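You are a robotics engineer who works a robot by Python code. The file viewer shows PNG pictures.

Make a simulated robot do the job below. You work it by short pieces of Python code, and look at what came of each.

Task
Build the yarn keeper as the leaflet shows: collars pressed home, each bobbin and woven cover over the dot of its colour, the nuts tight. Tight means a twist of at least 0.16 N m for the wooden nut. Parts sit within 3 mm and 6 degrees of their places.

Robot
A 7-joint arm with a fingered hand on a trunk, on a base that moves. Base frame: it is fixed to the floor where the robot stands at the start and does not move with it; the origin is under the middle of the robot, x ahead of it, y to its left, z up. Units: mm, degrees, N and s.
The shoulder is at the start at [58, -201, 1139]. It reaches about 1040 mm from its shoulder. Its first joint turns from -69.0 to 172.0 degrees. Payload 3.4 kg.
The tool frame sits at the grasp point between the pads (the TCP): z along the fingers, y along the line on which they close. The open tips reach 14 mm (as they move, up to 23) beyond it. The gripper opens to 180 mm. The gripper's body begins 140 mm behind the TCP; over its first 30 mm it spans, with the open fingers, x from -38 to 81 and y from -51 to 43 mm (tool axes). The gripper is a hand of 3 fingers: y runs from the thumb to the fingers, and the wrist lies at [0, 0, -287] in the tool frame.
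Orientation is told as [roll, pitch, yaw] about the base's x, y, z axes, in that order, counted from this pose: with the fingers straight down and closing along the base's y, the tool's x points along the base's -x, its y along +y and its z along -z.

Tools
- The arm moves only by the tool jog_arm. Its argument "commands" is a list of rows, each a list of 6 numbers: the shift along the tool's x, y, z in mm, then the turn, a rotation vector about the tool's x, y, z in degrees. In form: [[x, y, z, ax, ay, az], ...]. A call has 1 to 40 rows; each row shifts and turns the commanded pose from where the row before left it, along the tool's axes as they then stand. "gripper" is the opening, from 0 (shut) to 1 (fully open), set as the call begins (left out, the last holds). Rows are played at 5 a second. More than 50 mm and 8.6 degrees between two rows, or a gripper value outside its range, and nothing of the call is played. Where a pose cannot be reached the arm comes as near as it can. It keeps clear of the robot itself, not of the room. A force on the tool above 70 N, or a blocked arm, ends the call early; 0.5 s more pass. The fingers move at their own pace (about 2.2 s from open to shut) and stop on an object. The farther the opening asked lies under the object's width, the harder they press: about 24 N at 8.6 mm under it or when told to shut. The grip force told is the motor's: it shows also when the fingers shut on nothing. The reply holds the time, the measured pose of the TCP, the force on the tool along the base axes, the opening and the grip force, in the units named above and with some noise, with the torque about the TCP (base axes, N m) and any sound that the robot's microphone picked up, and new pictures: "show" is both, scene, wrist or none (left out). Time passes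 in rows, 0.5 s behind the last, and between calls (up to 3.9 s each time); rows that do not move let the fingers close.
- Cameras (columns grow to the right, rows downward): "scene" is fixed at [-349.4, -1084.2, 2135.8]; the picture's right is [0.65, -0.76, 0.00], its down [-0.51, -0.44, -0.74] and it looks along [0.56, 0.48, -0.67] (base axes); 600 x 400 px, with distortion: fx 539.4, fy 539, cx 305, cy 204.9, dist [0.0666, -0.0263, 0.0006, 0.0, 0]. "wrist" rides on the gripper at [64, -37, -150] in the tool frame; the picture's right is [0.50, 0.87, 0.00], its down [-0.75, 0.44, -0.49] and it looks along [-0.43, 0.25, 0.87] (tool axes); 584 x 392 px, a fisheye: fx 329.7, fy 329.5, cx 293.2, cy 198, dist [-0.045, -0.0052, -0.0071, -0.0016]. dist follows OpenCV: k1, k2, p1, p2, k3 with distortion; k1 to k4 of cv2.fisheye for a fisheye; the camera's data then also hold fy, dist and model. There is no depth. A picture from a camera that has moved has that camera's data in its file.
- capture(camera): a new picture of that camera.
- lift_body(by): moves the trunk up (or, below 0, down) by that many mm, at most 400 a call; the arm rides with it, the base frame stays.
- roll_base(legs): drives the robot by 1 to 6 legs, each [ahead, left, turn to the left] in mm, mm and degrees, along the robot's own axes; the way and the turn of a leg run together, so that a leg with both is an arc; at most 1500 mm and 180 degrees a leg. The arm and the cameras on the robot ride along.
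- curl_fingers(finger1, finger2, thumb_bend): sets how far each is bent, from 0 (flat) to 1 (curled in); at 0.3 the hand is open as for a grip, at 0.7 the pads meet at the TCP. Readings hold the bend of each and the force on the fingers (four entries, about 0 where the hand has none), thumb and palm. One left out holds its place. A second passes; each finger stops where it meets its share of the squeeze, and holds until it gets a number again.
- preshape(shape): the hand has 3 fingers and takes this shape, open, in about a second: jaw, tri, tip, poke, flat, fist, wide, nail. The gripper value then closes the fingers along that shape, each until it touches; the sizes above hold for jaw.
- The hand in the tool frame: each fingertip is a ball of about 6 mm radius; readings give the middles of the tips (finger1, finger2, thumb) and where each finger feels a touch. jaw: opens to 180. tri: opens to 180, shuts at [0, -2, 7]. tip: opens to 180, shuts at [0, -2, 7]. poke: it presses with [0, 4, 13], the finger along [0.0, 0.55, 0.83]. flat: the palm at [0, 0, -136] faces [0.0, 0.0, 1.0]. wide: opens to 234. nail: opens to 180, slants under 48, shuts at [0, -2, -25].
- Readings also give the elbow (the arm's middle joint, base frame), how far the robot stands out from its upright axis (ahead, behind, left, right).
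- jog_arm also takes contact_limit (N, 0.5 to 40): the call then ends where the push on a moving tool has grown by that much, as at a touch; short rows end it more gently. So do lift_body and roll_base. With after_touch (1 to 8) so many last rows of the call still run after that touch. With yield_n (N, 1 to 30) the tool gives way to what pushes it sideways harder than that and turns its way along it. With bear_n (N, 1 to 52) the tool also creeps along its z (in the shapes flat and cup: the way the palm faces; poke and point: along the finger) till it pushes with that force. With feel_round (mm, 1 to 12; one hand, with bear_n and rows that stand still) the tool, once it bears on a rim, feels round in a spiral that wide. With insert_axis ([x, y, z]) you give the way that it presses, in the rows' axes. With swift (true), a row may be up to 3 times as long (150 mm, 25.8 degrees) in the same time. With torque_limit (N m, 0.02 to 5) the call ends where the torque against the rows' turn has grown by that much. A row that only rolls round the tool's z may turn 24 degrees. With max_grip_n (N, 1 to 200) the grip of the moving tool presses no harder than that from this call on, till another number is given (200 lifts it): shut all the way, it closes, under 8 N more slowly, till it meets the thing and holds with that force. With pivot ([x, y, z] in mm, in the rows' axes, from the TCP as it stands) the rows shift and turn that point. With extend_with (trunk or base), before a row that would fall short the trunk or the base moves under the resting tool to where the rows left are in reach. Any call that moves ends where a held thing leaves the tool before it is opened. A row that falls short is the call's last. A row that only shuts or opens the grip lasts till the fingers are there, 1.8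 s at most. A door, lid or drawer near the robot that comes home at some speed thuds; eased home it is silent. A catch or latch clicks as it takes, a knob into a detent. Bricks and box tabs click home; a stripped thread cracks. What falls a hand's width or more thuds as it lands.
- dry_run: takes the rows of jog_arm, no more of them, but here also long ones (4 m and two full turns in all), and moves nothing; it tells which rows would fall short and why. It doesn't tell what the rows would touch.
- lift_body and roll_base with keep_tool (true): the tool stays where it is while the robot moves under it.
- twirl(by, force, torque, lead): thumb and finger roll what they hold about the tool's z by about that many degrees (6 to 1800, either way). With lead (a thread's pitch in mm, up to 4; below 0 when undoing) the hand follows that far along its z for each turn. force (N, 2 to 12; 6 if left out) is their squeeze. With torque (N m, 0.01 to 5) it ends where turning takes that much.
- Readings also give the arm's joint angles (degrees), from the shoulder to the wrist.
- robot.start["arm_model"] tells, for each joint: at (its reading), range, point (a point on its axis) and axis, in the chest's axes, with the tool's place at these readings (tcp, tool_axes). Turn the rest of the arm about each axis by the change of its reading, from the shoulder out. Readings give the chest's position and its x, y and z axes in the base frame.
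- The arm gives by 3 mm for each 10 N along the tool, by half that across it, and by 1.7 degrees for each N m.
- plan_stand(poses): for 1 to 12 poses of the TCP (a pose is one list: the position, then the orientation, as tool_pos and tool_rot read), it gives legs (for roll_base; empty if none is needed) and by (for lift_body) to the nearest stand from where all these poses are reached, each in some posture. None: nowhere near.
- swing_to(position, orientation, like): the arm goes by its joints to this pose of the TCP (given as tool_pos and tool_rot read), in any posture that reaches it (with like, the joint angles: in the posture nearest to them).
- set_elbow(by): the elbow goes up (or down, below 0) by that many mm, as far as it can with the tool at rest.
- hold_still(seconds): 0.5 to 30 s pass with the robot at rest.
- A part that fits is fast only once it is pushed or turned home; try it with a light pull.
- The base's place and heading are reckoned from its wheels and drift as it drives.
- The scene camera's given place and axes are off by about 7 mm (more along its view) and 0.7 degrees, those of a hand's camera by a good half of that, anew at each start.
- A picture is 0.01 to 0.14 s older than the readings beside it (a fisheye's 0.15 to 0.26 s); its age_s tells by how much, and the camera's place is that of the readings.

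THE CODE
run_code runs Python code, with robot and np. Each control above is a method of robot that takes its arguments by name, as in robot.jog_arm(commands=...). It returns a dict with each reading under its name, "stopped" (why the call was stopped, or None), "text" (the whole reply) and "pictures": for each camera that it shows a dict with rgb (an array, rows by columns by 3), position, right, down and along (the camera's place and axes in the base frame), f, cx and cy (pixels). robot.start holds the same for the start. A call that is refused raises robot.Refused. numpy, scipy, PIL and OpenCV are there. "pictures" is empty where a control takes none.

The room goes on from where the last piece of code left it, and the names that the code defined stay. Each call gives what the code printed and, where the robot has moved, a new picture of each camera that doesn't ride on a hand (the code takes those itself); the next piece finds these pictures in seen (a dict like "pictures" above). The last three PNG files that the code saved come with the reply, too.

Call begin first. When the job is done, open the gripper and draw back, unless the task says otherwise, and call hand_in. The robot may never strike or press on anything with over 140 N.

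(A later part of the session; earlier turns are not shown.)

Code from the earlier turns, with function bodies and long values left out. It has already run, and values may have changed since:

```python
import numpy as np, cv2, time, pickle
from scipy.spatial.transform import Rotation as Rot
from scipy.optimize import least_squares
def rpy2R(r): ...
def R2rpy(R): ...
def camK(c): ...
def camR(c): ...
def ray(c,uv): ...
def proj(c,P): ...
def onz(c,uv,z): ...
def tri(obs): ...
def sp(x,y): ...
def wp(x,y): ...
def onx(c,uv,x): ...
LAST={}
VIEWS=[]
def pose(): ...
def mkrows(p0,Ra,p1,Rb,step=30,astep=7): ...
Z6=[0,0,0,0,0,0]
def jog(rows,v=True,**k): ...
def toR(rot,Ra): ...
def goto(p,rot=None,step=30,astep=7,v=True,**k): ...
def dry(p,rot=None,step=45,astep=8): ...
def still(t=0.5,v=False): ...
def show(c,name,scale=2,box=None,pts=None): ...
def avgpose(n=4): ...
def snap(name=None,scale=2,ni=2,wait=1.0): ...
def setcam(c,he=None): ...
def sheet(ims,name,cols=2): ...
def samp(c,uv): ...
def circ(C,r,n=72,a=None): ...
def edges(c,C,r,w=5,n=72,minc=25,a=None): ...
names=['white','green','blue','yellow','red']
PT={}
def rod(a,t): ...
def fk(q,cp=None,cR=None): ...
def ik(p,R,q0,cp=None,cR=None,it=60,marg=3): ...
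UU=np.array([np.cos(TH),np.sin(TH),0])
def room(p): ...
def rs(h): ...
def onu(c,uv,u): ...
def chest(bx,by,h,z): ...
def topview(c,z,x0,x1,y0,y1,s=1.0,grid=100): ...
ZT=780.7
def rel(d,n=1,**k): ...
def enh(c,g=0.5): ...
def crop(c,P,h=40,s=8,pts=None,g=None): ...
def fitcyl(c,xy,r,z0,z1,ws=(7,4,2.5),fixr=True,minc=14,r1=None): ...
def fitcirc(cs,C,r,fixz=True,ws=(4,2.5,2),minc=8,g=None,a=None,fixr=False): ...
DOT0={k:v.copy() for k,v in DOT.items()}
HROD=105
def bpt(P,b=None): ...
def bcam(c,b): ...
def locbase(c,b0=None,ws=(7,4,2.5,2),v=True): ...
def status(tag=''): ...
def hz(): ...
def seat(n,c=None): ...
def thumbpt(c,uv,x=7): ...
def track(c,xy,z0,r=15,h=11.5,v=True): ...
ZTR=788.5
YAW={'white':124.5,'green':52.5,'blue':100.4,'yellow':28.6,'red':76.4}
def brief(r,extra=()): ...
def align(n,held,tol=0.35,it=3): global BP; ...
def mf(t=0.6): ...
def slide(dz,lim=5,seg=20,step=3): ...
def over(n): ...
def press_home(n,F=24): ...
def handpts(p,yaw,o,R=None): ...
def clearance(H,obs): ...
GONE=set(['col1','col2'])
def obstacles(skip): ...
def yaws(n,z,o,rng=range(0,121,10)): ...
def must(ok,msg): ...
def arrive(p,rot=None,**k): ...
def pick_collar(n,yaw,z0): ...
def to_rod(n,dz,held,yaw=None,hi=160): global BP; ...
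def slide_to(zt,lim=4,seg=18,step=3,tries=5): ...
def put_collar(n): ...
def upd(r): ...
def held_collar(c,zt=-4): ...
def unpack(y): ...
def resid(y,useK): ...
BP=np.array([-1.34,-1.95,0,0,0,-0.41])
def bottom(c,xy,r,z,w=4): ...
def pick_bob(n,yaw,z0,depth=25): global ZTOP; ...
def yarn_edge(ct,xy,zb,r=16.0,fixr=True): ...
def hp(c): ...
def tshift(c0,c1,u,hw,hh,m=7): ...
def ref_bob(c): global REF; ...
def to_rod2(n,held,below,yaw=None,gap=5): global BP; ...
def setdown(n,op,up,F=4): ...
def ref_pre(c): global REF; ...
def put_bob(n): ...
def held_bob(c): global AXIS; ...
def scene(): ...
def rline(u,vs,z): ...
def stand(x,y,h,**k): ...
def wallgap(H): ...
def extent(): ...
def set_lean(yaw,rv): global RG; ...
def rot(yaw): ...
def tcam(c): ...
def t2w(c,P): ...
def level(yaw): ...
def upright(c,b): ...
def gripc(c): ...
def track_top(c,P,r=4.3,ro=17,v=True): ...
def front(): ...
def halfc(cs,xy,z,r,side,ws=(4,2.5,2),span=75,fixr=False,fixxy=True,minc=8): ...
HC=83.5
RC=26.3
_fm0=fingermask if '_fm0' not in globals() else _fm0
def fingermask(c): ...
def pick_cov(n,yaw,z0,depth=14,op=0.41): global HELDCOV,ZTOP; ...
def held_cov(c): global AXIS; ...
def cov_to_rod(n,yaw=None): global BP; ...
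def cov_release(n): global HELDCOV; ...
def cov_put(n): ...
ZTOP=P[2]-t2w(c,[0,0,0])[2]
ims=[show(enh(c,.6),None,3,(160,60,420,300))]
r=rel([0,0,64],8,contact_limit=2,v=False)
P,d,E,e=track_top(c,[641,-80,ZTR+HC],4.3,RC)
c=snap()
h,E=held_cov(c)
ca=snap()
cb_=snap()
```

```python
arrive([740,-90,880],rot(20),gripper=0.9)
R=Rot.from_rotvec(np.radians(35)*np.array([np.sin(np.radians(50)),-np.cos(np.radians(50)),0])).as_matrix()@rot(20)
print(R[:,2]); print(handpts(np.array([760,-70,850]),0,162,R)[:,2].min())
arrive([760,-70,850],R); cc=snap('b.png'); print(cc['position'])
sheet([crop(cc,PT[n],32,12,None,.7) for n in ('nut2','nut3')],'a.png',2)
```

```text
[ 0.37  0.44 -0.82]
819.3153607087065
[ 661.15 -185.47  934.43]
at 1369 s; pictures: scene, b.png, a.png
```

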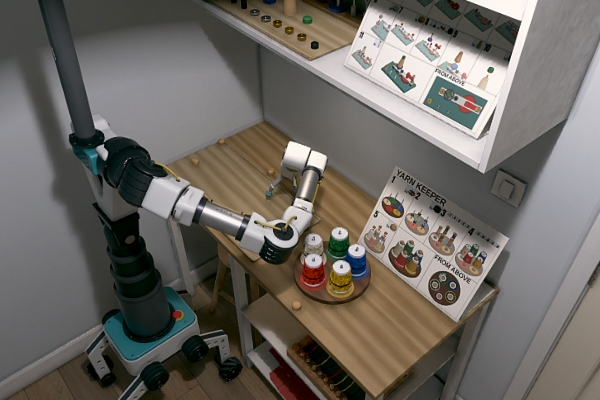

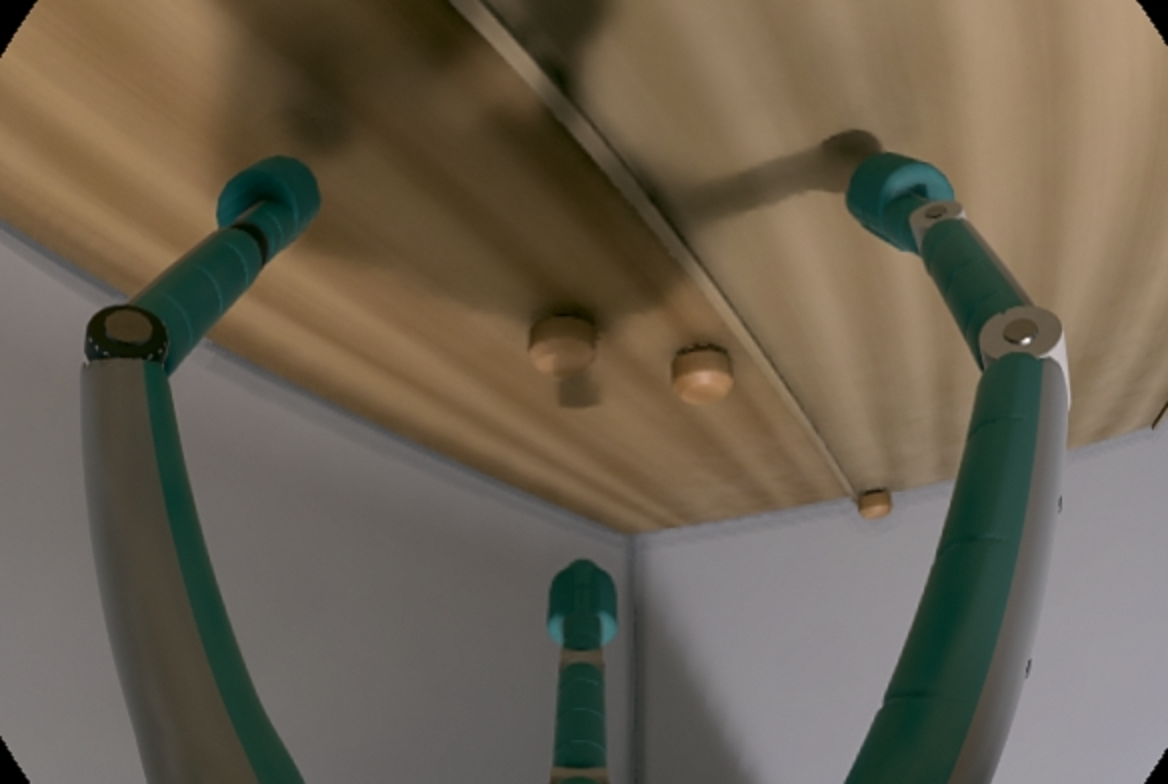

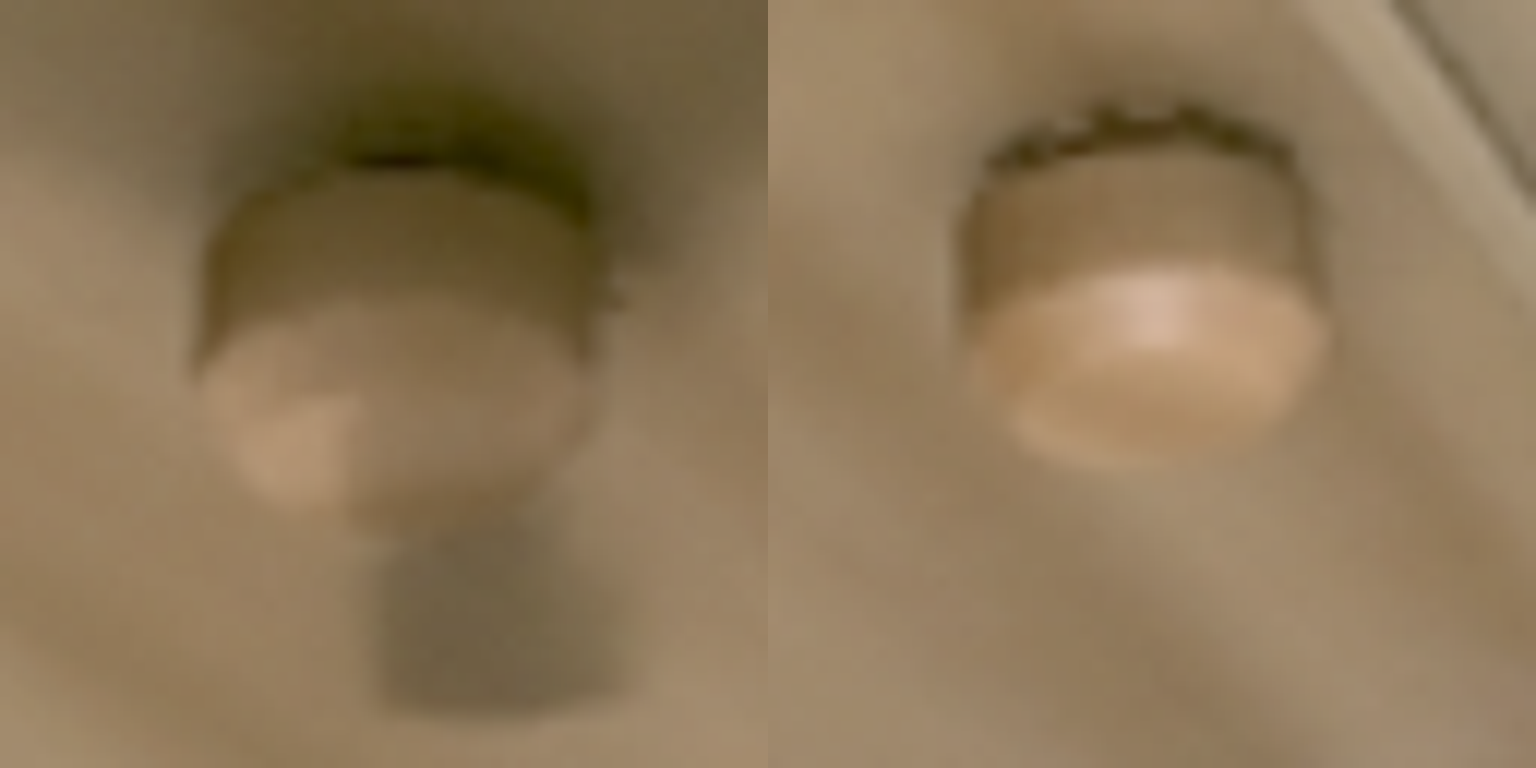

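```python
print(LAST['elbow'])
lib17=r'''
RN=14.7
def track_nut(c,xy,z0,v=True,ws=(7,4,2.5)):
    x,e,E=fitcyl(enh(c,.7),xy,RN,z0+2,z0+13,minc=5,ws=ws); d=x[:2]-gripc(c)[:2]
    if v: print('nut',x[:2],'err',e,'n',len(E),'off',d)
    return x[:2],d,E,e
def pick_nut(n,yaw,z0,op=0.235):
    global ZNB
    P=PT[n]
    arrive([P[0],P[1],890],rot(yaw),gripper=op); level(yaw); print('  front',front())
    r=rel([0,0,z0+55-pose()[0][2]],9,contact_limit=3,v=False); must(not r['stopped'],'touched on the way down')
    c=snap(); xy,d,E,e=track_nut(c,P[:2],z0); show(enh(c,.6),'a.png',4,(200,70,380,240),E); must(np.linalg.norm(d)<7 and len(E)>30 and e<.6,'nut not there')
    r=rel(np.r_[d,z0+34-c['tp'][2]],6,contact_limit=3,v=False); must(not r['stopped'],'touched on the way down')
    c=snap(); xy,d,E,e=track_nut(c,xy,z0); show(enh(c,.6),'a.png',4,(200,70,380,240),E); must(np.linalg.norm(d)<4 and len(E)>30 and e<.6,'nut not there')
    rel(np.r_[d,0],v=False); rel([0,0,-12],3,contact_limit=2.5,v=False)
    r=rel([0,0,-13],10,contact_limit=2.5); c=snap(); xy,d,E,e=track_nut(c,xy,z0); print(LAST.get('touch'))
    show(enh(c,.6),'a.png',4,(200,70,380,240),E); must(abs(c['tp'][2]-z0-14)<2.5 and np.linalg.norm(d)<4,'not at the floor')
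    rel(np.r_[d,2.6],v=False); ZNB=-16.0
    jog([Z6]*9,gripper=0,max_grip_n=6,v=False); jog([Z6]*4,gripper=0,max_grip_n=14); print(LAST.get('touch')); must(22<LAST['opening']<32,'grip')
    rel([0,0,30],5,v=False); c=snap(); h,E=held_nut(c); show(enh(c,.6),'b.png',6,(220,110,360,240),E); GONE.add(n)
def held_nut(c):
    ct=tcam(c); fm=cv2.erode(_fm0(c).astype(np.uint8),np.ones((3,3),np.uint8))>0; x=np.array([0,0.]); cc=enh(ct,.7)
    for w in (6,3,2):
        d=x-ct['position'][:2]; a0=np.arctan2(d[1],d[0]); Q=[]; EE=[]
        for z,aa in ((ZNB+13,np.r_[np.linspace(-88,-32,20),np.linspace(32,88,20)]),(ZNB+2,180+np.linspace(-36,36,20))):
            e=edges(cc,np.r_[x,z],RN,w,0,5,a0+np.radians(aa)); e=e[~fm[e[:,1].round().astype(int),e[:,0].round().astype(int)]]
            if len(e)>1: EE.append(e); Q.append(onz(ct,e,z)[:,:2])
        Q=np.vstack(Q); s=least_squares(lambda y:np.linalg.norm(Q-y,axis=1)-RN,x,loss='cauchy',f_scale=.3); x=s.x
    print('  held nut',x,round(float(np.median(abs(s.fun))),2),len(Q)); return np.r_[x,ZNB],np.vstack(EE)
'''
open('lib17.py','w').write(lib17); exec(lib17)
arrive([770,-60,890],rot(40),gripper=0.3)
PT['nut2']=np.r_[track_nut(ca,PT['nut2'][:2],ZT)[0],799]; PT['nut3']=np.r_[track_nut(ca,PT['nut3'][:2],ZT)[0],799]
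yaws('nut2',795,44); yaws('nut3',795,44)
pick_nut('nut2',30,ZT)
```

```text
[355.0, -389.9, 1071.8]
nut [830.79  -1.53] err 0.26 n 56 off [ 9.4  -0.62]
nut [799.14  62.29] err 0.44 n 55 off [-22.25  63.19]
nut2 [(0, 25, 'nut3'), (10, 29, 'nut3'), (20, 34, 'nut3'), (30, 36, 'nut3'), (40, 31, 'nut3'), (50, 26, 'nut3'), (60, 22, 'nut3'), (70, 18, 'nut3'), (80, 16, 'nut3'), (90, 16, 'nut3'), (100, 17, 'nut3'), (110, 21, 'nut3'), (120, 25, 'nut3')]
nut3 [(0, 22, 'nut2'), (10, 18, 'nut2'), (20, 16, 'nut2'), (30, 16, 'nut2'), (40, 17, 'nut2'), (50, 21, 'nut2'), (60, 25, 'nut2'), (70, 29, 'nut2'), (80, 34, 'nut2'), (90, 36, 'nut2'), (100, 31, 'nut2'), (110, 26, 'nut2'), (120, 22, 'nut2')]
  front (915, 430)
nut [831.02  -2.69] err 0.26 n 56 off [-0.46  0.02]
nut [832.71  -1.6 ] err 0.41 n 56 off [-0.04  1.16]
t 1383.6 pos [830.5, -0.7, 795.1] rot [0.0, -0.2, 30.0] F [-0.2, -0.1, 0.9] T [0.01, 0.01, -0.01] open 42.1 gf 0.0 | stop: stopped in row 10: the force on the tool changed by as much as was asked; the commanded pose now lies on the row's line, as far along as the tool got
nut [832.21  -2.14] err 0.33 n 56 off [ 0.45 -0.19]
[[24.9, 13.3, 13.4], None, None]
t 1389.0 pos [830.9, -0.5, 796.5] rot [0.0, -0.2, 30.0] F [-0.5, 0.1, 0.0] T [0.01, 0.0, 0.02] open 24.7 gf 14.2 | stop: None
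[[12.8, 8.2, 6.6], [-13.0, 7.1, 6.6], [-0.2, -14.1, 7.6]]
  held nut [1.43 1.06] 0.33 57
at 1392 s; pictures: scene, a.png, b.png
```

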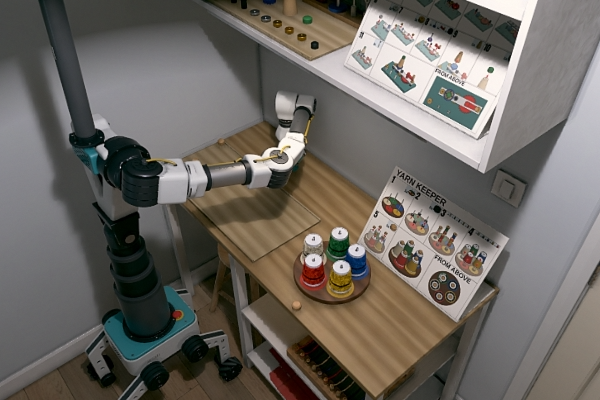

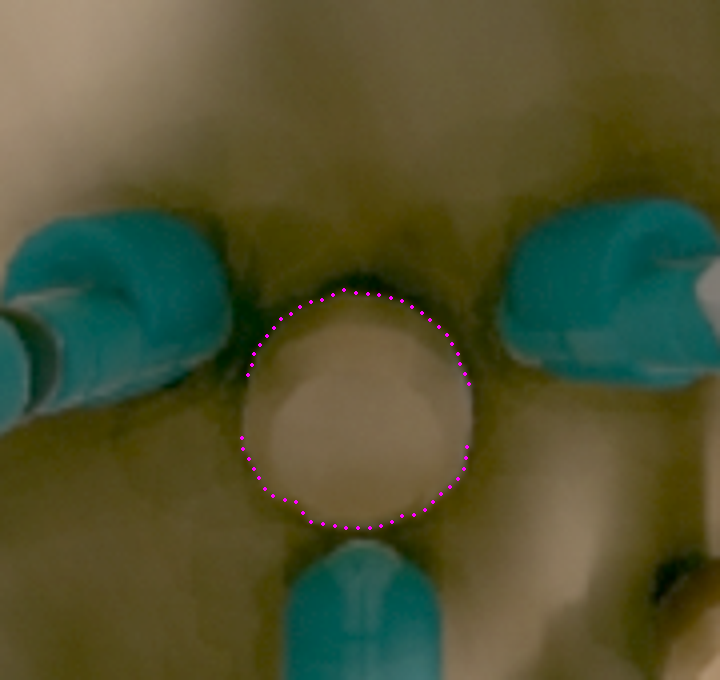

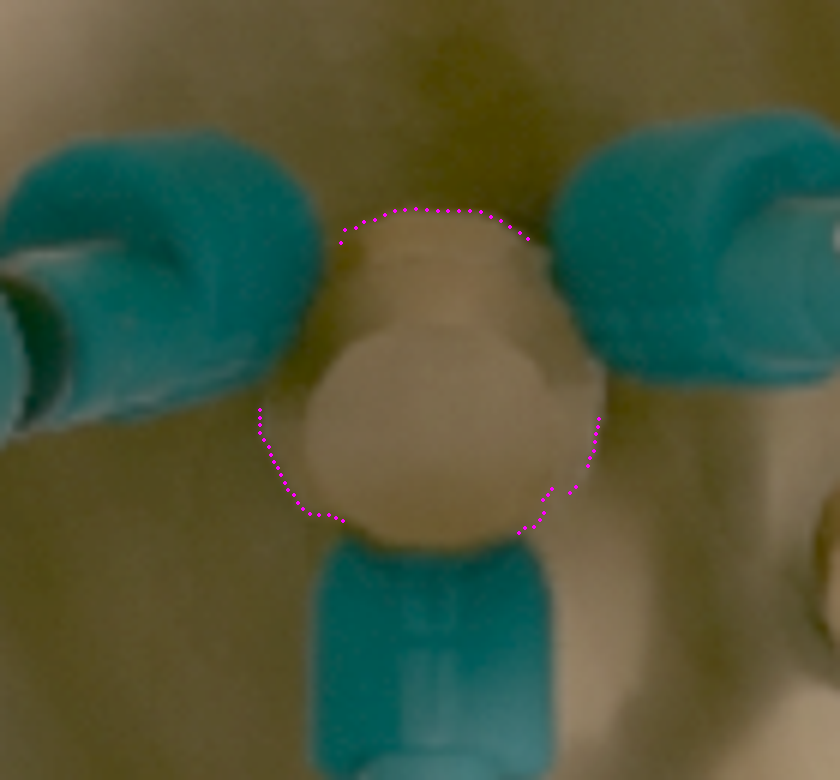

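```python
def nutpts(xy,z0,hs=(1.5,13,18.5),rs=(14.7,14.7,10.7),n=24): return np.vstack([circ(np.r_[xy,z0+h],r,n) for h,r in zip(hs,rs)])
def cu(k,P,h,s,x,y):
    u=proj(k,P).round().astype(int); return (u[0]-h+(x+.5)/s-.5,u[1]-h+(y+.5)/s-.5)
P3=np.array([798.43,63.29,797.62]); P2=np.array([833.19,-0.89,792.])
top3=[(cc,cu(cc,P3,32,12,1145-768,408)),(ca,cu(ca,P3,32,8,768-512,256))]
print(tri(top3))
T3=tri(top3)[0]
for lab,uv in (('prism top near',(1150-768,268)),('prism bottom near',(1150-768,148)),('shadow',(1150-768,120))):
    d=ray(cc,cu(cc,P3,32,12,*uv)); hd=np.linalg.norm(T3[:2]-cc['position'][:2])-14.7; print(lab,cc['position'][2]+d[2]*hd/np.linalg.norm(d[:2])-ZT)
print('top',T3[2]-ZT)
k=VIEWS[-1]; ct=tcam(k)
for zt in (1.5,2.5,3.5,4.5): print(zt,fitcirc([ct],[0,0,zt],10.7,g=.7,minc=3)[:2])
print(np.mean(k['tips'],0))
sheet([crop(cc,P3,32,10,proj(cc,nutpts(T3[:2],ZT)),.7),crop(ca,P3,32,10,proj(ca,nutpts(T3[:2],ZT)),.7)],'a.png')
```

```text
(array([798.86,  61.03, 800.16]), [0.08, 0.1])
prism top near 14.71437961313859
prism bottom near 4.313312955354604
shadow 1.8365897540942342
top 19.463070070810545
1.5 (array([ 1.82,  1.91,  1.5 , 11.16]), 0.16)
2.5 (array([ 1.38,  1.69,  2.5 , 11.09]), 0.17)
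3.5 (array([ 0.93,  1.43,  3.5 , 11.01]), 0.15)
4.5 (array([ 0.49,  1.2 ,  4.5 , 10.94]), 0.16)
[0.33 0.7  7.2 ]
at 1392 s; pictures: a.png
```

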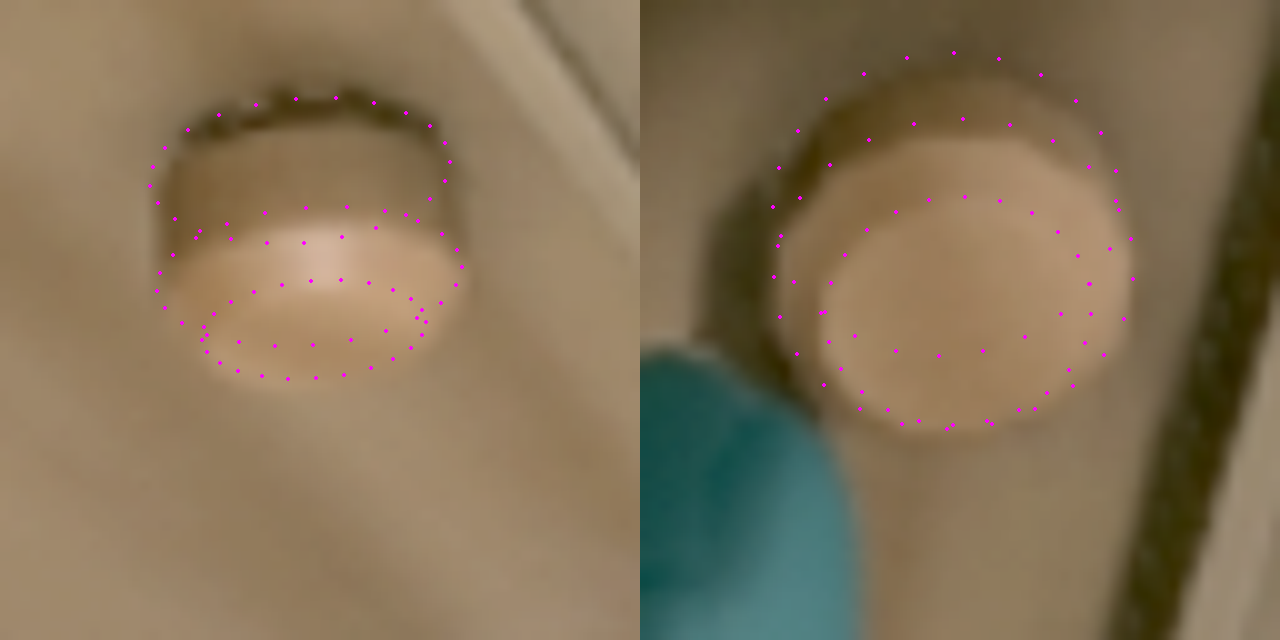

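```python
lib17=lib17.replace("z0+2,z0+13","z0+4.5,z0+14.8").replace("ZNB+13","ZNB+14.8").replace("ZNB+2,","ZNB+4.5,").replace("np.r_[d,2.6],v=False); ZNB=-16.0","np.r_[d,3.6],v=False); ZNB=-16.5")
lib17=lib17.replace("    print('  held nut',x,","    xt,et,_=fitcirc([ct],np.r_[x,ZNB+19.7],11,g=.7,minc=3,ws=(3,2),fixr=True)\n    print('  held nut',x,'top',xt[:2],et,")
exec(lib17); ZNB=-15.5; held_nut(VIEWS[-1])
def nut_to_rod(n,yaw):
    global BP
    P=bpt(DOT0[n])
    arrive(P+[0,0,HROD+58],rot(YAW[n])); arrive(P+[0,0,HROD+58],rot(yaw)); level(yaw); print(LAST['joint angles'])
    c=snap(); b,E=locbase(c,ws=(6,4,2.5,2)); BP=b.copy(); BP[3:5]=0
    h,Eh=held_nut(c); tips=proj(c,[bpt(DOT0[m]+[0,0,HROD],b) for m in names]); show(enh(c,.6),'a.png',4,(130,0,450,250),np.vstack([E,Eh,tips]))
    d=bpt(DOT0[n]+[0,0,HROD],b)-t2w(c,h); must(np.linalg.norm(d[:2])<10,'far off')
    rel(d+[0,0,5],4,v=False)
    c,b,E,h,err=align(n,held_nut,tol=.35,it=4); show(enh(c,.6),'b.png',4,(130,0,450,250),np.vstack([E,proj(c,[bpt(DOT0[m]+[0,0,HROD],b) for m in names])])); return err
rel([0,0,130],5,v=False); arrive([680,-250,968],rot(70))
err=nut_to_rod('blue',220)
```

```text
held nut [0.26 0.81] top [0.63 1.28] 0.16 0.3 58
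[82.8, 76.0, -66.7, 73.9, -96.4, 101.5, -142.1]
base [-2.76 -0.38 -0.5  -0.02  0.03 -0.56] inl 145 / 154 med 0.14
  held nut [ 0.69 -1.1 ] top [ 0.84 -1.12] 0.23 0.13 55
base [-2.02 -2.96  1.08 -0.01  0.02 -0.49] inl 139 / 152 med 0.11
  held nut [ 0.65 -1.02] top [ 1.19 -0.88] 0.33 0.15 56
  rod tip - part [-0.42 -0.32 -4.48] TCP over tip 20.0
  held nut [ 0.62 -1.02] top [ 1.08 -0.81] 0.34 0.12 54
  rod tip - part [-0.1  -0.21 -4.59] TCP over tip 20.1
at 1409 s; pictures: scene, a.png, b.png
```

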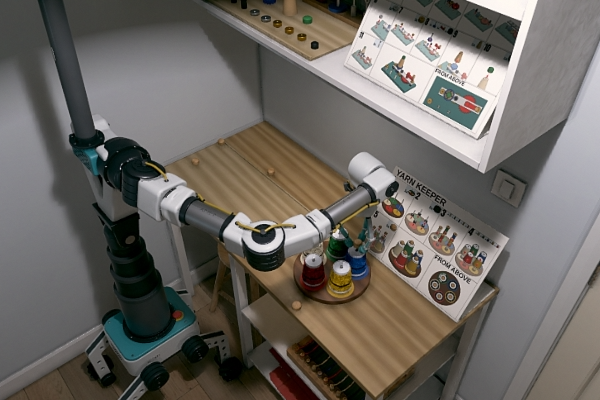

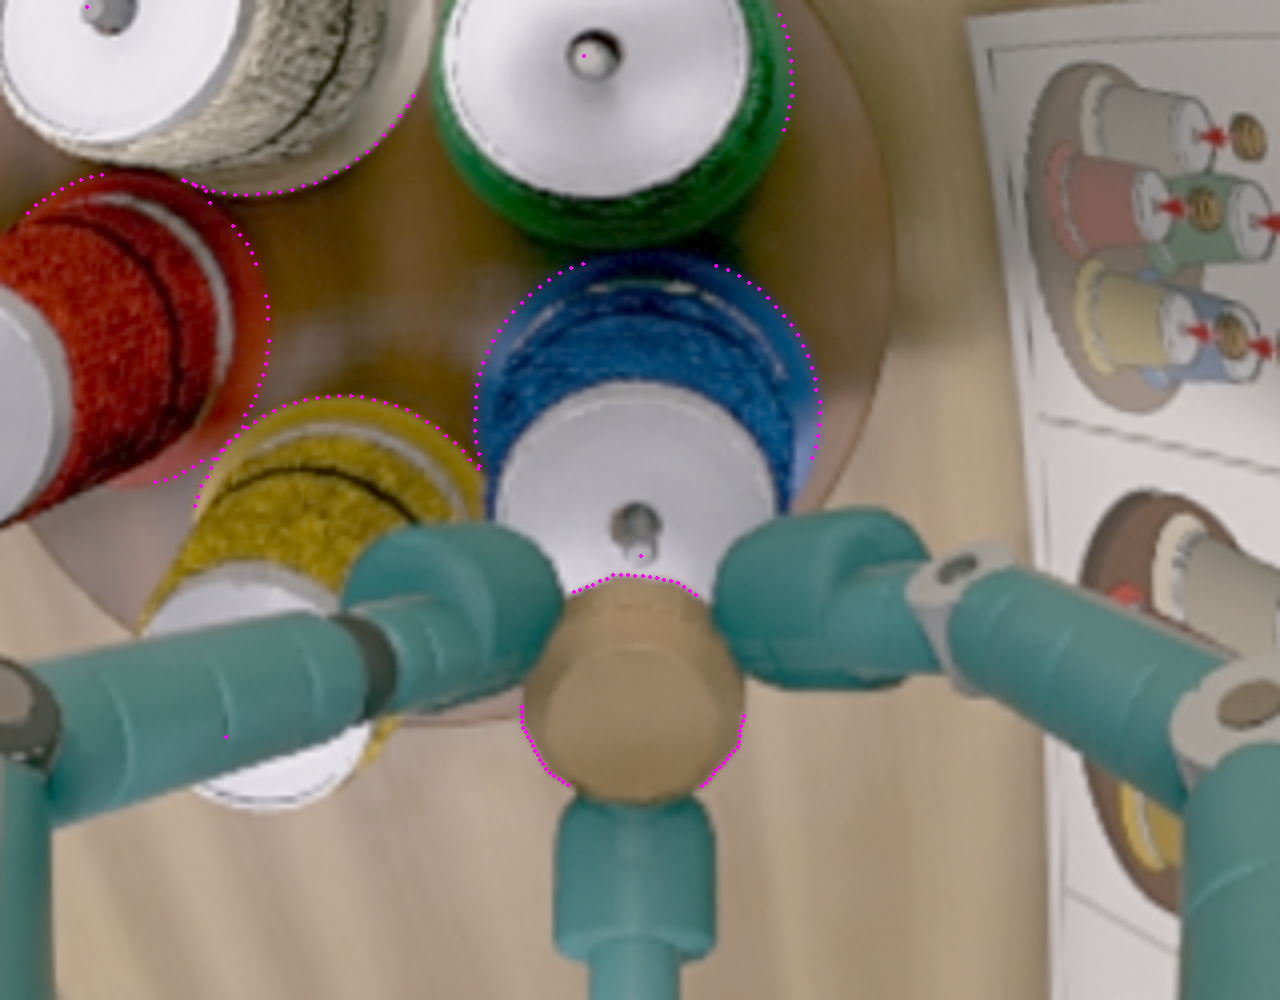

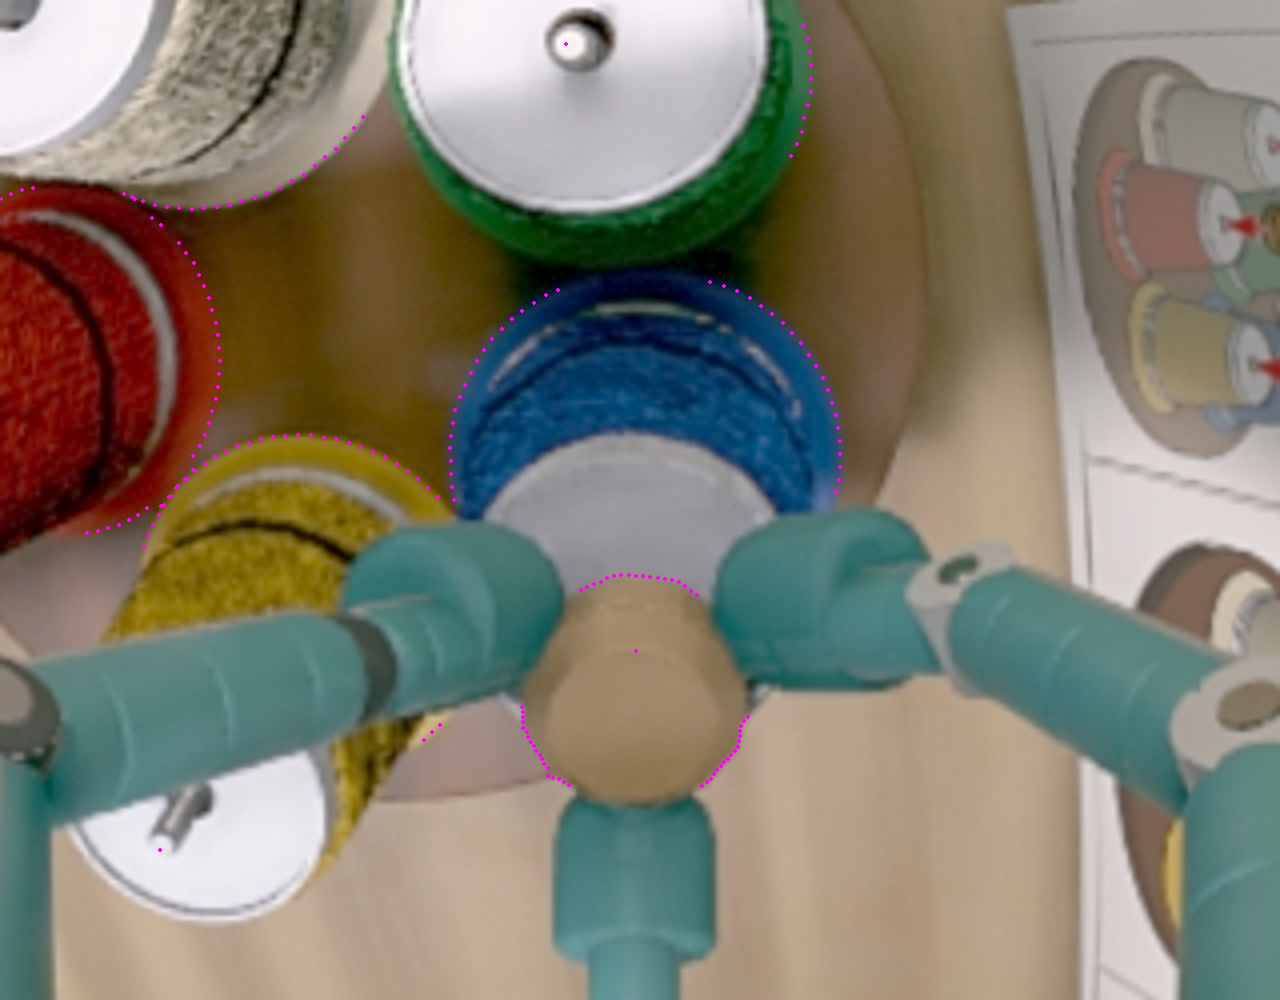

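```python
def nutstate(n,tag=''):
    c=snap(); b,E=locbase(c,v=False); F=np.array(LAST['mean force']); h,_=held_nut(c); d=t2w(c,h)-bpt(DOT0[n]+[0,0,HROD],b)
    print(tag,'nut bottom - rod tip',d,'F',F,'T',LAST['wrist_torque'],'q7',LAST['joint angles'][-1],'b',b[[0,1,5]]); return c,d
r=rel([0,0,-16],16,contact_limit=2); c,d=nutstate('blue'); show(enh(c,.6),'a.png',5,(200,80,380,240))
```

```text
t 1413.2 pos [607.4, -491.4, 915.2] rot [-0.2, 0.0, -139.5] F [0.7, 0.1, 0.1] T [0.02, 0.0, -0.01] open 25.8 gf 14.1 | stop: stopped in row 16: the force on the tool changed by as much as was asked; the commanded pose now lies on the row's line, as far along as the tool got
  held nut [ 0.65 -0.7 ] top [ 0.95 -0.61] 0.3 0.26 53
 nut bottom - rod tip [  0.11  -0.36 -10.24] F [ 0.71 -0.6  -0.44] T [-0.01, 0.02, -0.01] q7 -142.0 b [-2.35 -3.69 -0.63]
at 1414 s; pictures: scene, a.png
```

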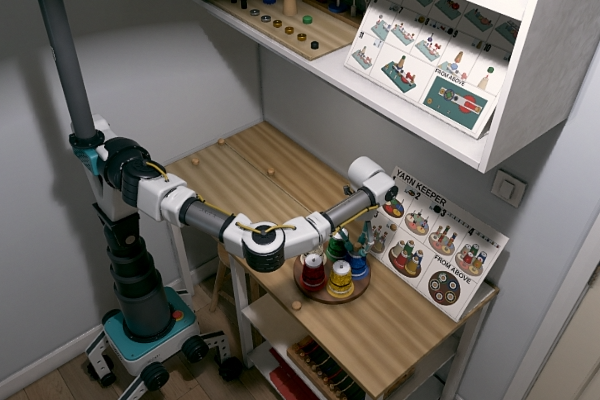

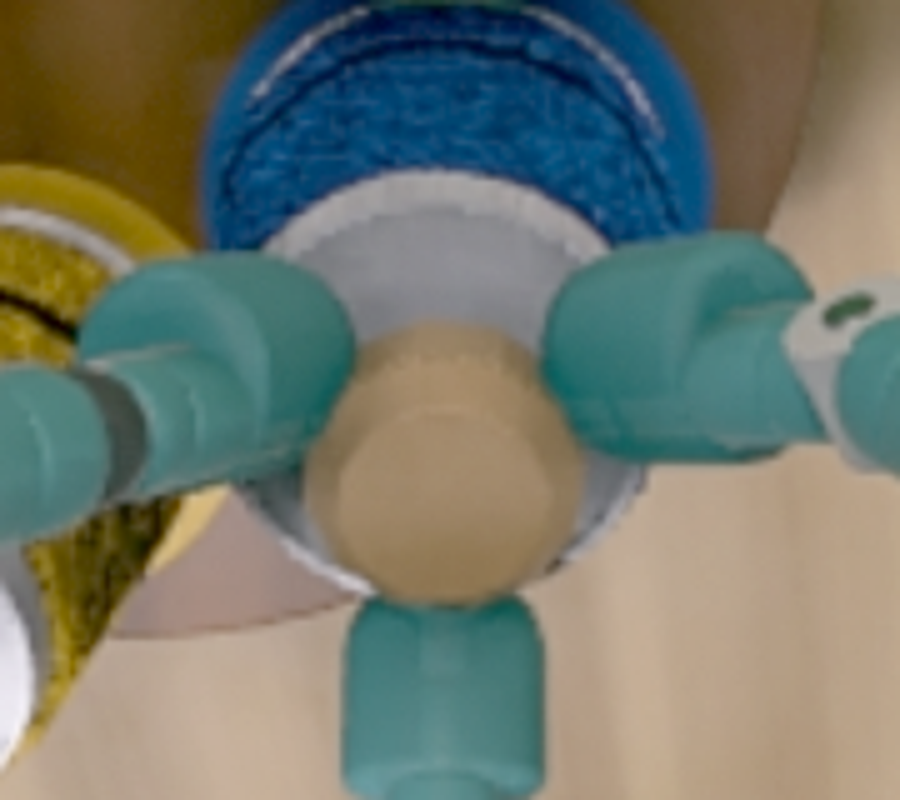

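```python
def torq(n=6):
    T=[]
    for i in range(n): still(0.5); T.append(LAST['wrist_torque'])
    return np.mean(T,0)
T0=torq(10); print('rest torque',T0)
r=jog([Z6]*5,bear_n=3); print(r['text'].split('\n')[-3:]); nutstate('blue','bear')
tot=0
for i in range(4):
    r=jog([[0,0,0,0,0,6]]*8,bear_n=3,torque_limit=0.12); tot+=48
    c,d=nutstate('blue',str(tot)); print('   torque',torq(4),LAST.get('touch'))
    if r['stopped']: break
show(enh(c,.6),'a.png',5,(200,80,380,240))
```

```text
rest torque [-0.    0.01 -0.  ]
t 1420.5 pos [607.4, -491.6, 914.8] rot [-0.2, 0.1, -139.6] F [0.3, 0.7, 5.4] T [0.07, 0.04, 0.01] open 25.7 gf 14.0 | stop: None
['stands out: [581.0, 285.0, 264.0, 672.0]', 'chest position: [201.4, 128.3, 1206.1]', 'chest axes: [[0.9871, -0.1471, -0.0636], [0.1477, 0.989, 0.006], [0.062, -0.0153, 0.998]]']
  held nut [ 0.89 -0.9 ] top [ 1.11 -0.78] 0.35 0.22 53
bear nut bottom - rod tip [ -0.05  -0.53 -10.58] F [-0.48  0.65  3.76] T [0.03, 0.02, -0.01] q7 -142.2 b [-2.42 -3.73 -0.62]
t 1423.7 pos [606.4, -492.6, 915.0] rot [0.0, -0.1, 172.3] F [-3.6, 0.3, 2.3] T [-0.03, 0.05, 0.02] open 27.0 gf 13.7 | stop: None
  held nut [ 1.36 -0.71] top [ 1.78 -0.45] 0.33 0.2 49
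48 nut bottom - rod tip [ -0.79  -0.54 -11.  ] F [-2.93 -0.68  2.2 ] T [-0.04, 0.07, 0.05] q7 -94.0 b [-2.9  -2.47 -0.55]
   torque [-0.    0.04  0.04] [[13.2, 5.2, 5.4], [-14.8, 5.2, 6.5], [0.3, -15.6, 6.4]]
t 1429.0 pos [605.9, -492.1, 915.0] rot [0.1, -0.2, 124.1] F [-5.4, -0.1, 2.7] T [0.0, 0.03, 0.04] open 26.9 gf 14.1 | stop: None
  held nut [ 0.91 -0.38] top [ 1.51 -0.13] 0.17 0.21 53
96 nut bottom - rod tip [ -1.16  -0.15 -10.65] F [-4.58  0.86  2.23] T [0.02, 0.05, 0.0] q7 -45.9 b [-3.28 -2.12 -0.51]
   torque [0.01 0.04 0.04] [[13.6, 5.7, 6.1], [-14.5, 5.8, 5.9], [-0.4, -13.1, 5.6]]
t 1434.2 pos [605.9, -491.0, 915.6] rot [0.1, 0.3, 76.5] F [-3.9, 3.2, 1.9] T [0.06, 0.0, 0.01] open 26.9 gf 13.5 | stop: None
  held nut [ 0.82 -0.18] top [1.48 0.16] 0.25 0.31 54
144 nut bottom - rod tip [ -0.14  -0.21 -11.15] F [-3.51  2.64  2.22] T [0.05, 0.0, 0.0] q7 2.0 b [-2.42 -1.7  -0.49]
   torque [0.03 0.02 0.01] [[13.5, 6.5, 5.6], [-13.8, 6.2, 6.7], [0.5, -13.9, 6.1]]
t 1439.6 pos [607.1, -489.7, 914.0] rot [0.1, 0.2, 28.3] F [-2.2, 2.1, 2.4] T [0.01, 0.03, 0.08] open 26.5 gf 13.9 | stop: None
  held nut [ 0.65 -0.41] top [ 0.89 -0.27] 0.26 0.18 53
192 nut bottom - rod tip [ -0.38   0.25 -10.99] F [-2.75  2.69  2.88] T [0.0, 0.01, -0.03] q7 50.1 b [-2.   -2.73 -0.6 ]
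   torque [-0.01  0.01  0.02] [[12.2, 5.5, 7.2], [-13.7, 5.0, 6.2], [0.1, -15.1, 7.1]]
at 1443 s; pictures: scene, a.png
```

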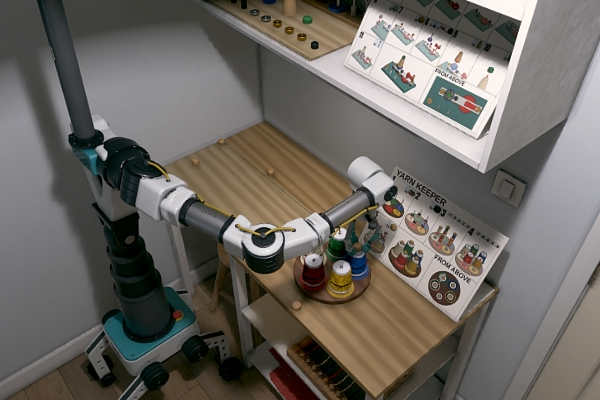

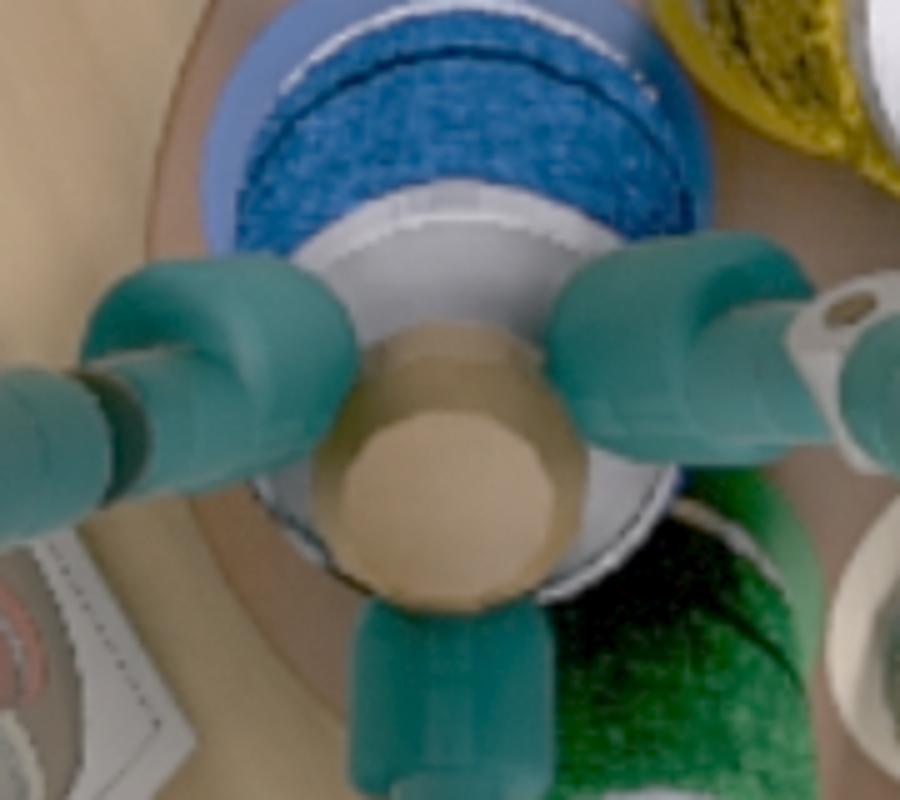

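```python
def ease():
    F=mf()
    if np.linalg.norm(F[:2])>1.5: rel(np.r_[np.clip(F[:2]*0.22,-.9,.9),0],v=False)
for i in range(2):
    ease()
    r=jog([[0,0,0,0,0,5]]*11,bear_n=3,torque_limit=0.12); tot+=55
    c,d=nutstate('blue',str(tot)); print('   torque',torq(4),LAST.get('touch'))
    if r['stopped']: break
show(enh(c,.6),'a.png',5,(200,80,380,240))
```

```text
t 1446.3 pos [607.6, -489.5, 913.8] rot [0.4, 0.0, -26.7] F [0.7, 1.2, 3.1] T [-0.03, 0.02, 0.03] open 25.9 gf 13.7 | stop: None
  held nut [ 0.98 -0.71] top [1.46 0.03] 0.28 0.27 45
247 nut bottom - rod tip [  0.93   0.1  -11.02] F [1.19 1.71 3.35] T [-0.02, -0.01, 0.03] q7 104.8 b [-2.43 -3.16 -0.65]
   torque [-0.03  0.02  0.04] [[13.5, 4.8, 5.3], [-14.0, 5.4, 5.4], [0.0, -15.2, 6.6]]
t 1453.1 pos [607.8, -489.8, 914.1] rot [0.2, -0.1, -81.7] F [1.7, -0.7, 4.1] T [-0.05, 0.02, 0.02] open 26.0 gf 13.9 | stop: None
  held nut [ 0.99 -0.77] top [ 1.35 -0.31] 0.26 0.16 49
302 nut bottom - rod tip [-0.2   1.13 -9.96] F [ 1.74 -0.02  3.74] T [-0.01, 0.02, 0.02] q7 160.0 b [-3.62 -3.1  -0.49]
   torque [-0.02  0.02  0.  ] [[12.2, 5.0, 6.2], [-13.4, 4.9, 5.6], [0.1, -15.0, 7.1]]
at 1456 s; pictures: scene, a.png
```

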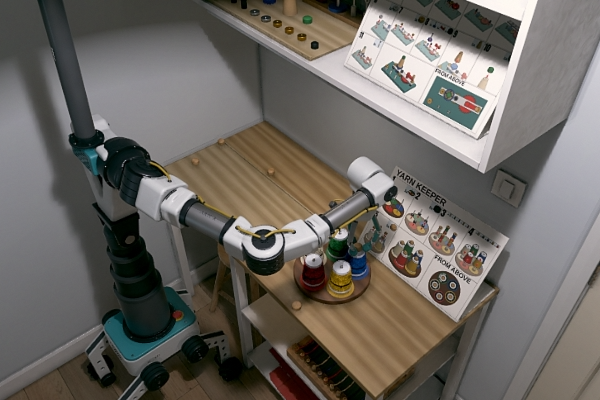

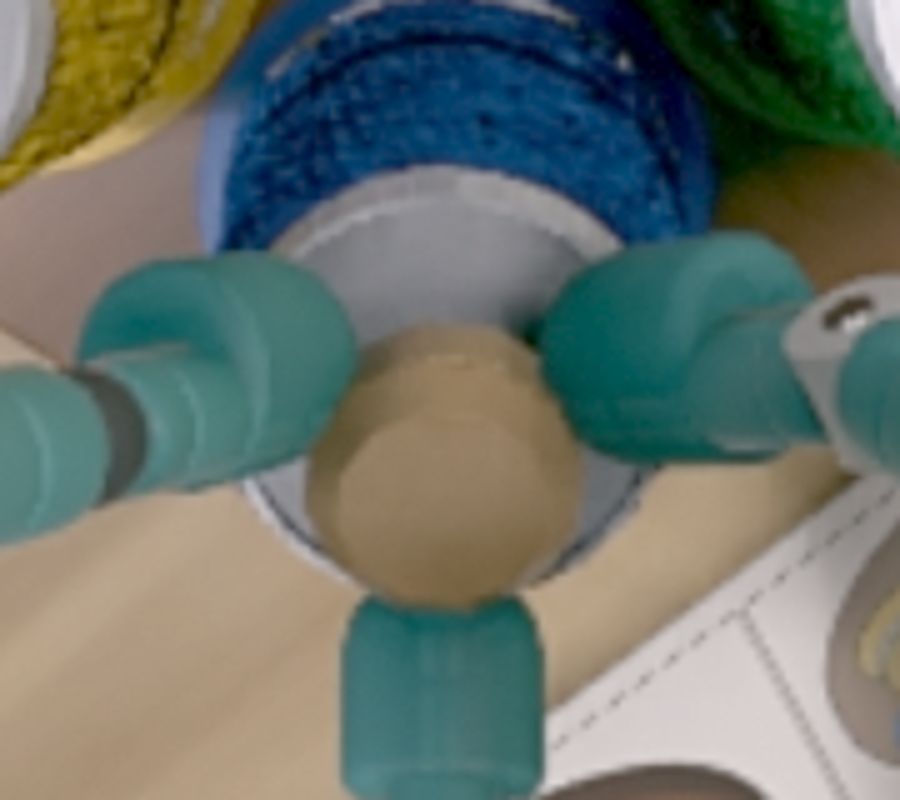

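```python
def unload():
    F=mf(); rel(np.r_[np.clip(F[:2]*0.2,-.9,.9),max(0,F[2]*0.35)],v=False)
def rewind(n,ztcp=-9.5+16+0.5,q7=-145):
    """open, wind the wrist back, centre on the rod with the TCP ztcp above the rod's tip, close"""
    unload(); jog([Z6]*5,gripper=0.22,v=False); rel([0,0,4],v=False)
    a=q7-LAST['joint angles'][-1]; k=int(np.ceil(abs(a)/15)); r=jog([[0,0,0,0,0,a/k]]*k,v=False); must(not r['stopped'],'hit')
    for i in range(3):
        c=snap(); b,E=locbase(c,v=False); d=bpt(DOT0[n]+[0,0,HROD+ztcp],b)-t2w(c,[0.3,-0.3,0])
        if np.linalg.norm(d[:2])<0.5 and abs(d[2])<0.8: break
        rel(d,2,v=False)
    show(enh(c,.6),'b.png',5,(200,80,380,240))
    jog([Z6]*8,gripper=0,max_grip_n=6,v=False); jog([Z6]*3,gripper=0,max_grip_n=14,v=False); print('  regrip',d,LAST['opening'],mf(),LAST.get('touch'))
def stroke(n,lim=0.12,step=50):
    global tot
    while LAST['joint angles'][-1]<152:
        ease(); a=min(step,162-LAST['joint angles'][-1]); y0=LAST['joint angles'][-1]; k=int(np.ceil(a/5))
        r=jog([[0,0,0,0,0,a/k]]*k,bear_n=3,torque_limit=lim,v=False); tot+=LAST['joint angles'][-1]-y0
        T=torq(3); print('  turned',round(tot),'z',LAST['tool_pos'][2],'F',LAST['mean force'],'T',T,r['stopped'],[l for l in r['text'].split('\n') if l.split(':')[0] not in r and not l.startswith(('joints','stopped'))])
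        if r['stopped'] or T[2]>lim: return True
    return False
rewind('blue')
done=stroke('blue'); c,d=nutstate('blue'); show(enh(c,.6),'a.png',5,(200,80,380,240))
```

```text
regrip [ 0.03  0.31 -0.03] 26.6 [-1.66  0.94 -0.06] [[11.6, 7.1, 6.4], [-12.0, 7.7, 6.9], [0.9, -13.7, 5.7]]
  turned 352 z 915.5 F [-2.67, 0.79, 2.31] T [-0.03  0.01  0.02] None []
  turned 401 z 916.8 F [-0.39, 2.22, 2.88] T [-0.01  0.02  0.  ] None []
  turned 452 z 916.5 F [2.73, 0.37, 2.79] T [ 0.02 -0.02  0.03] None []
  turned 501 z 915.8 F [1.36, -1.51, 3.28] T [0.01 0.01 0.04] None []
  turned 551 z 916.0 F [-0.72, -2.47, 3.93] T [0.01 0.01 0.03] None []
  turned 601 z 915.3 F [-3.07, -0.87, 2.08] T [0.   0.01 0.04] None []
  held nut [-1.04  0.92] top [-0.51  0.48] 0.29 0.28 51
 nut bottom - rod tip [ 0.4   1.59 -9.05] F [-2.47 -0.63  1.89] T [-0.01, 0.02, 0.03] q7 154.6 b [-2.29 -3.49 -0.55]
at 1505 s; pictures: scene, b.png, a.png
```

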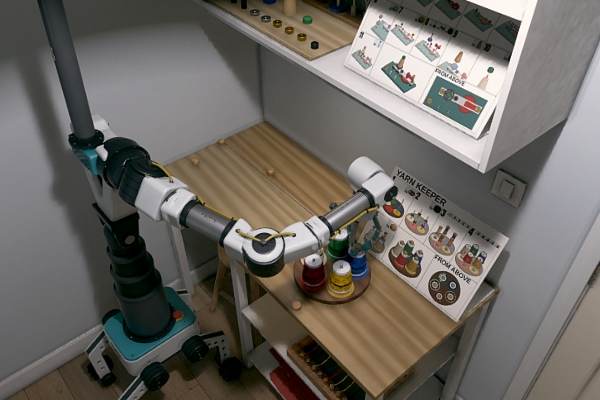

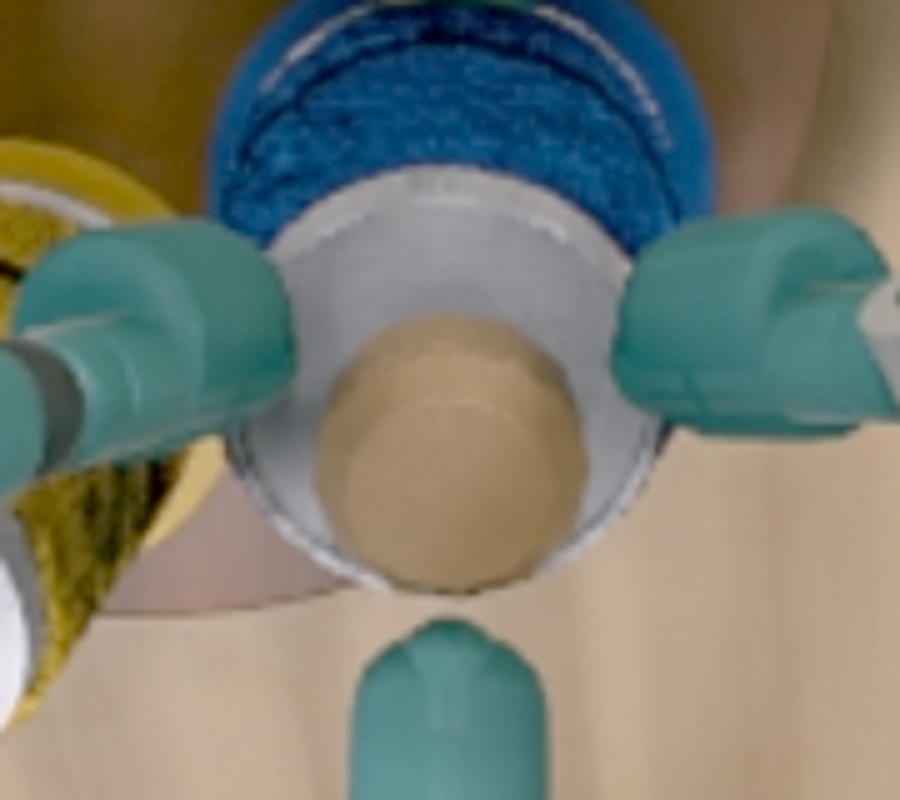

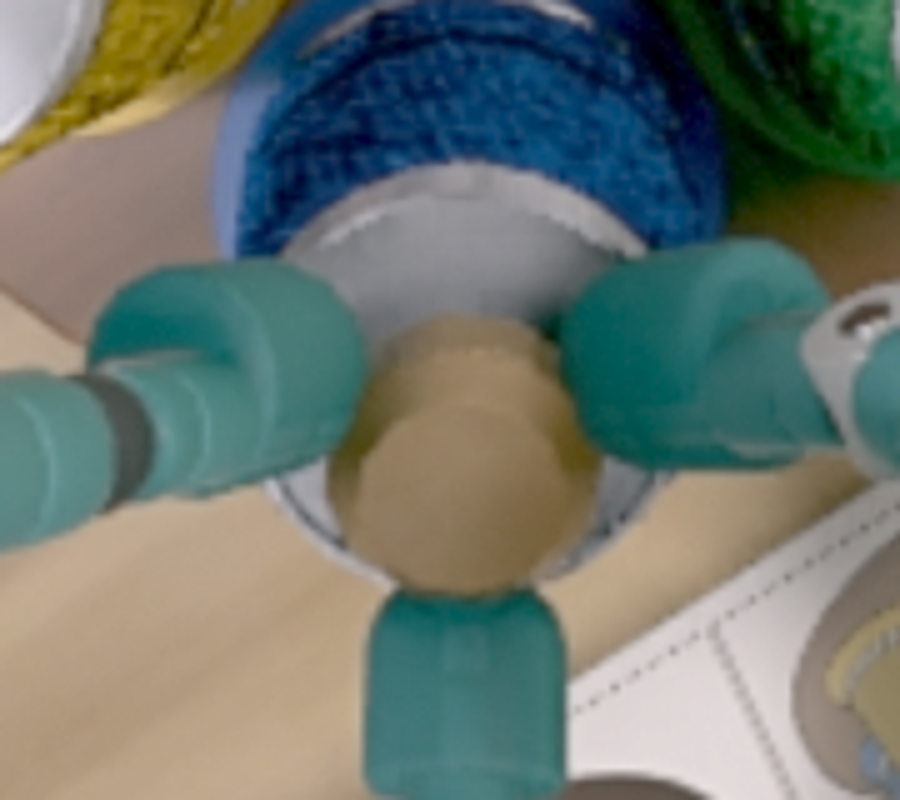

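```python
for i in range(5):
    rel([0,0,1.0],v=False); F=mf(1); print(LAST['tool_pos'],F)
    if F[2]<-2: break
c,d=nutstate('blue'); show(enh(c,.6),'a.png',5,(200,80,380,240))
```

```text
[606.2, -491.1, 915.3] [-2.78 -0.22  2.16]
[606.2, -491.1, 915.5] [-2.49 -0.56  0.77]
[606.2, -491.1, 915.7] [-2.41 -0.46  0.  ]
[607.0, -491.1, 915.3] [-2.55  0.09 -1.92]
[608.4, -491.2, 917.0] [-1.43  1.21 -6.41]
  held nut [-1.5   0.96] top [-1.    0.51] 0.34 0.28 55
 nut bottom - rod tip [ 0.12  1.14 -8.64] F [-1.3   1.23 -6.76] T [0.01, -0.03, 0.03] q7 154.7 b [ 0.3  -3.16 -0.16]
at 1516 s; pictures: scene, a.png
```

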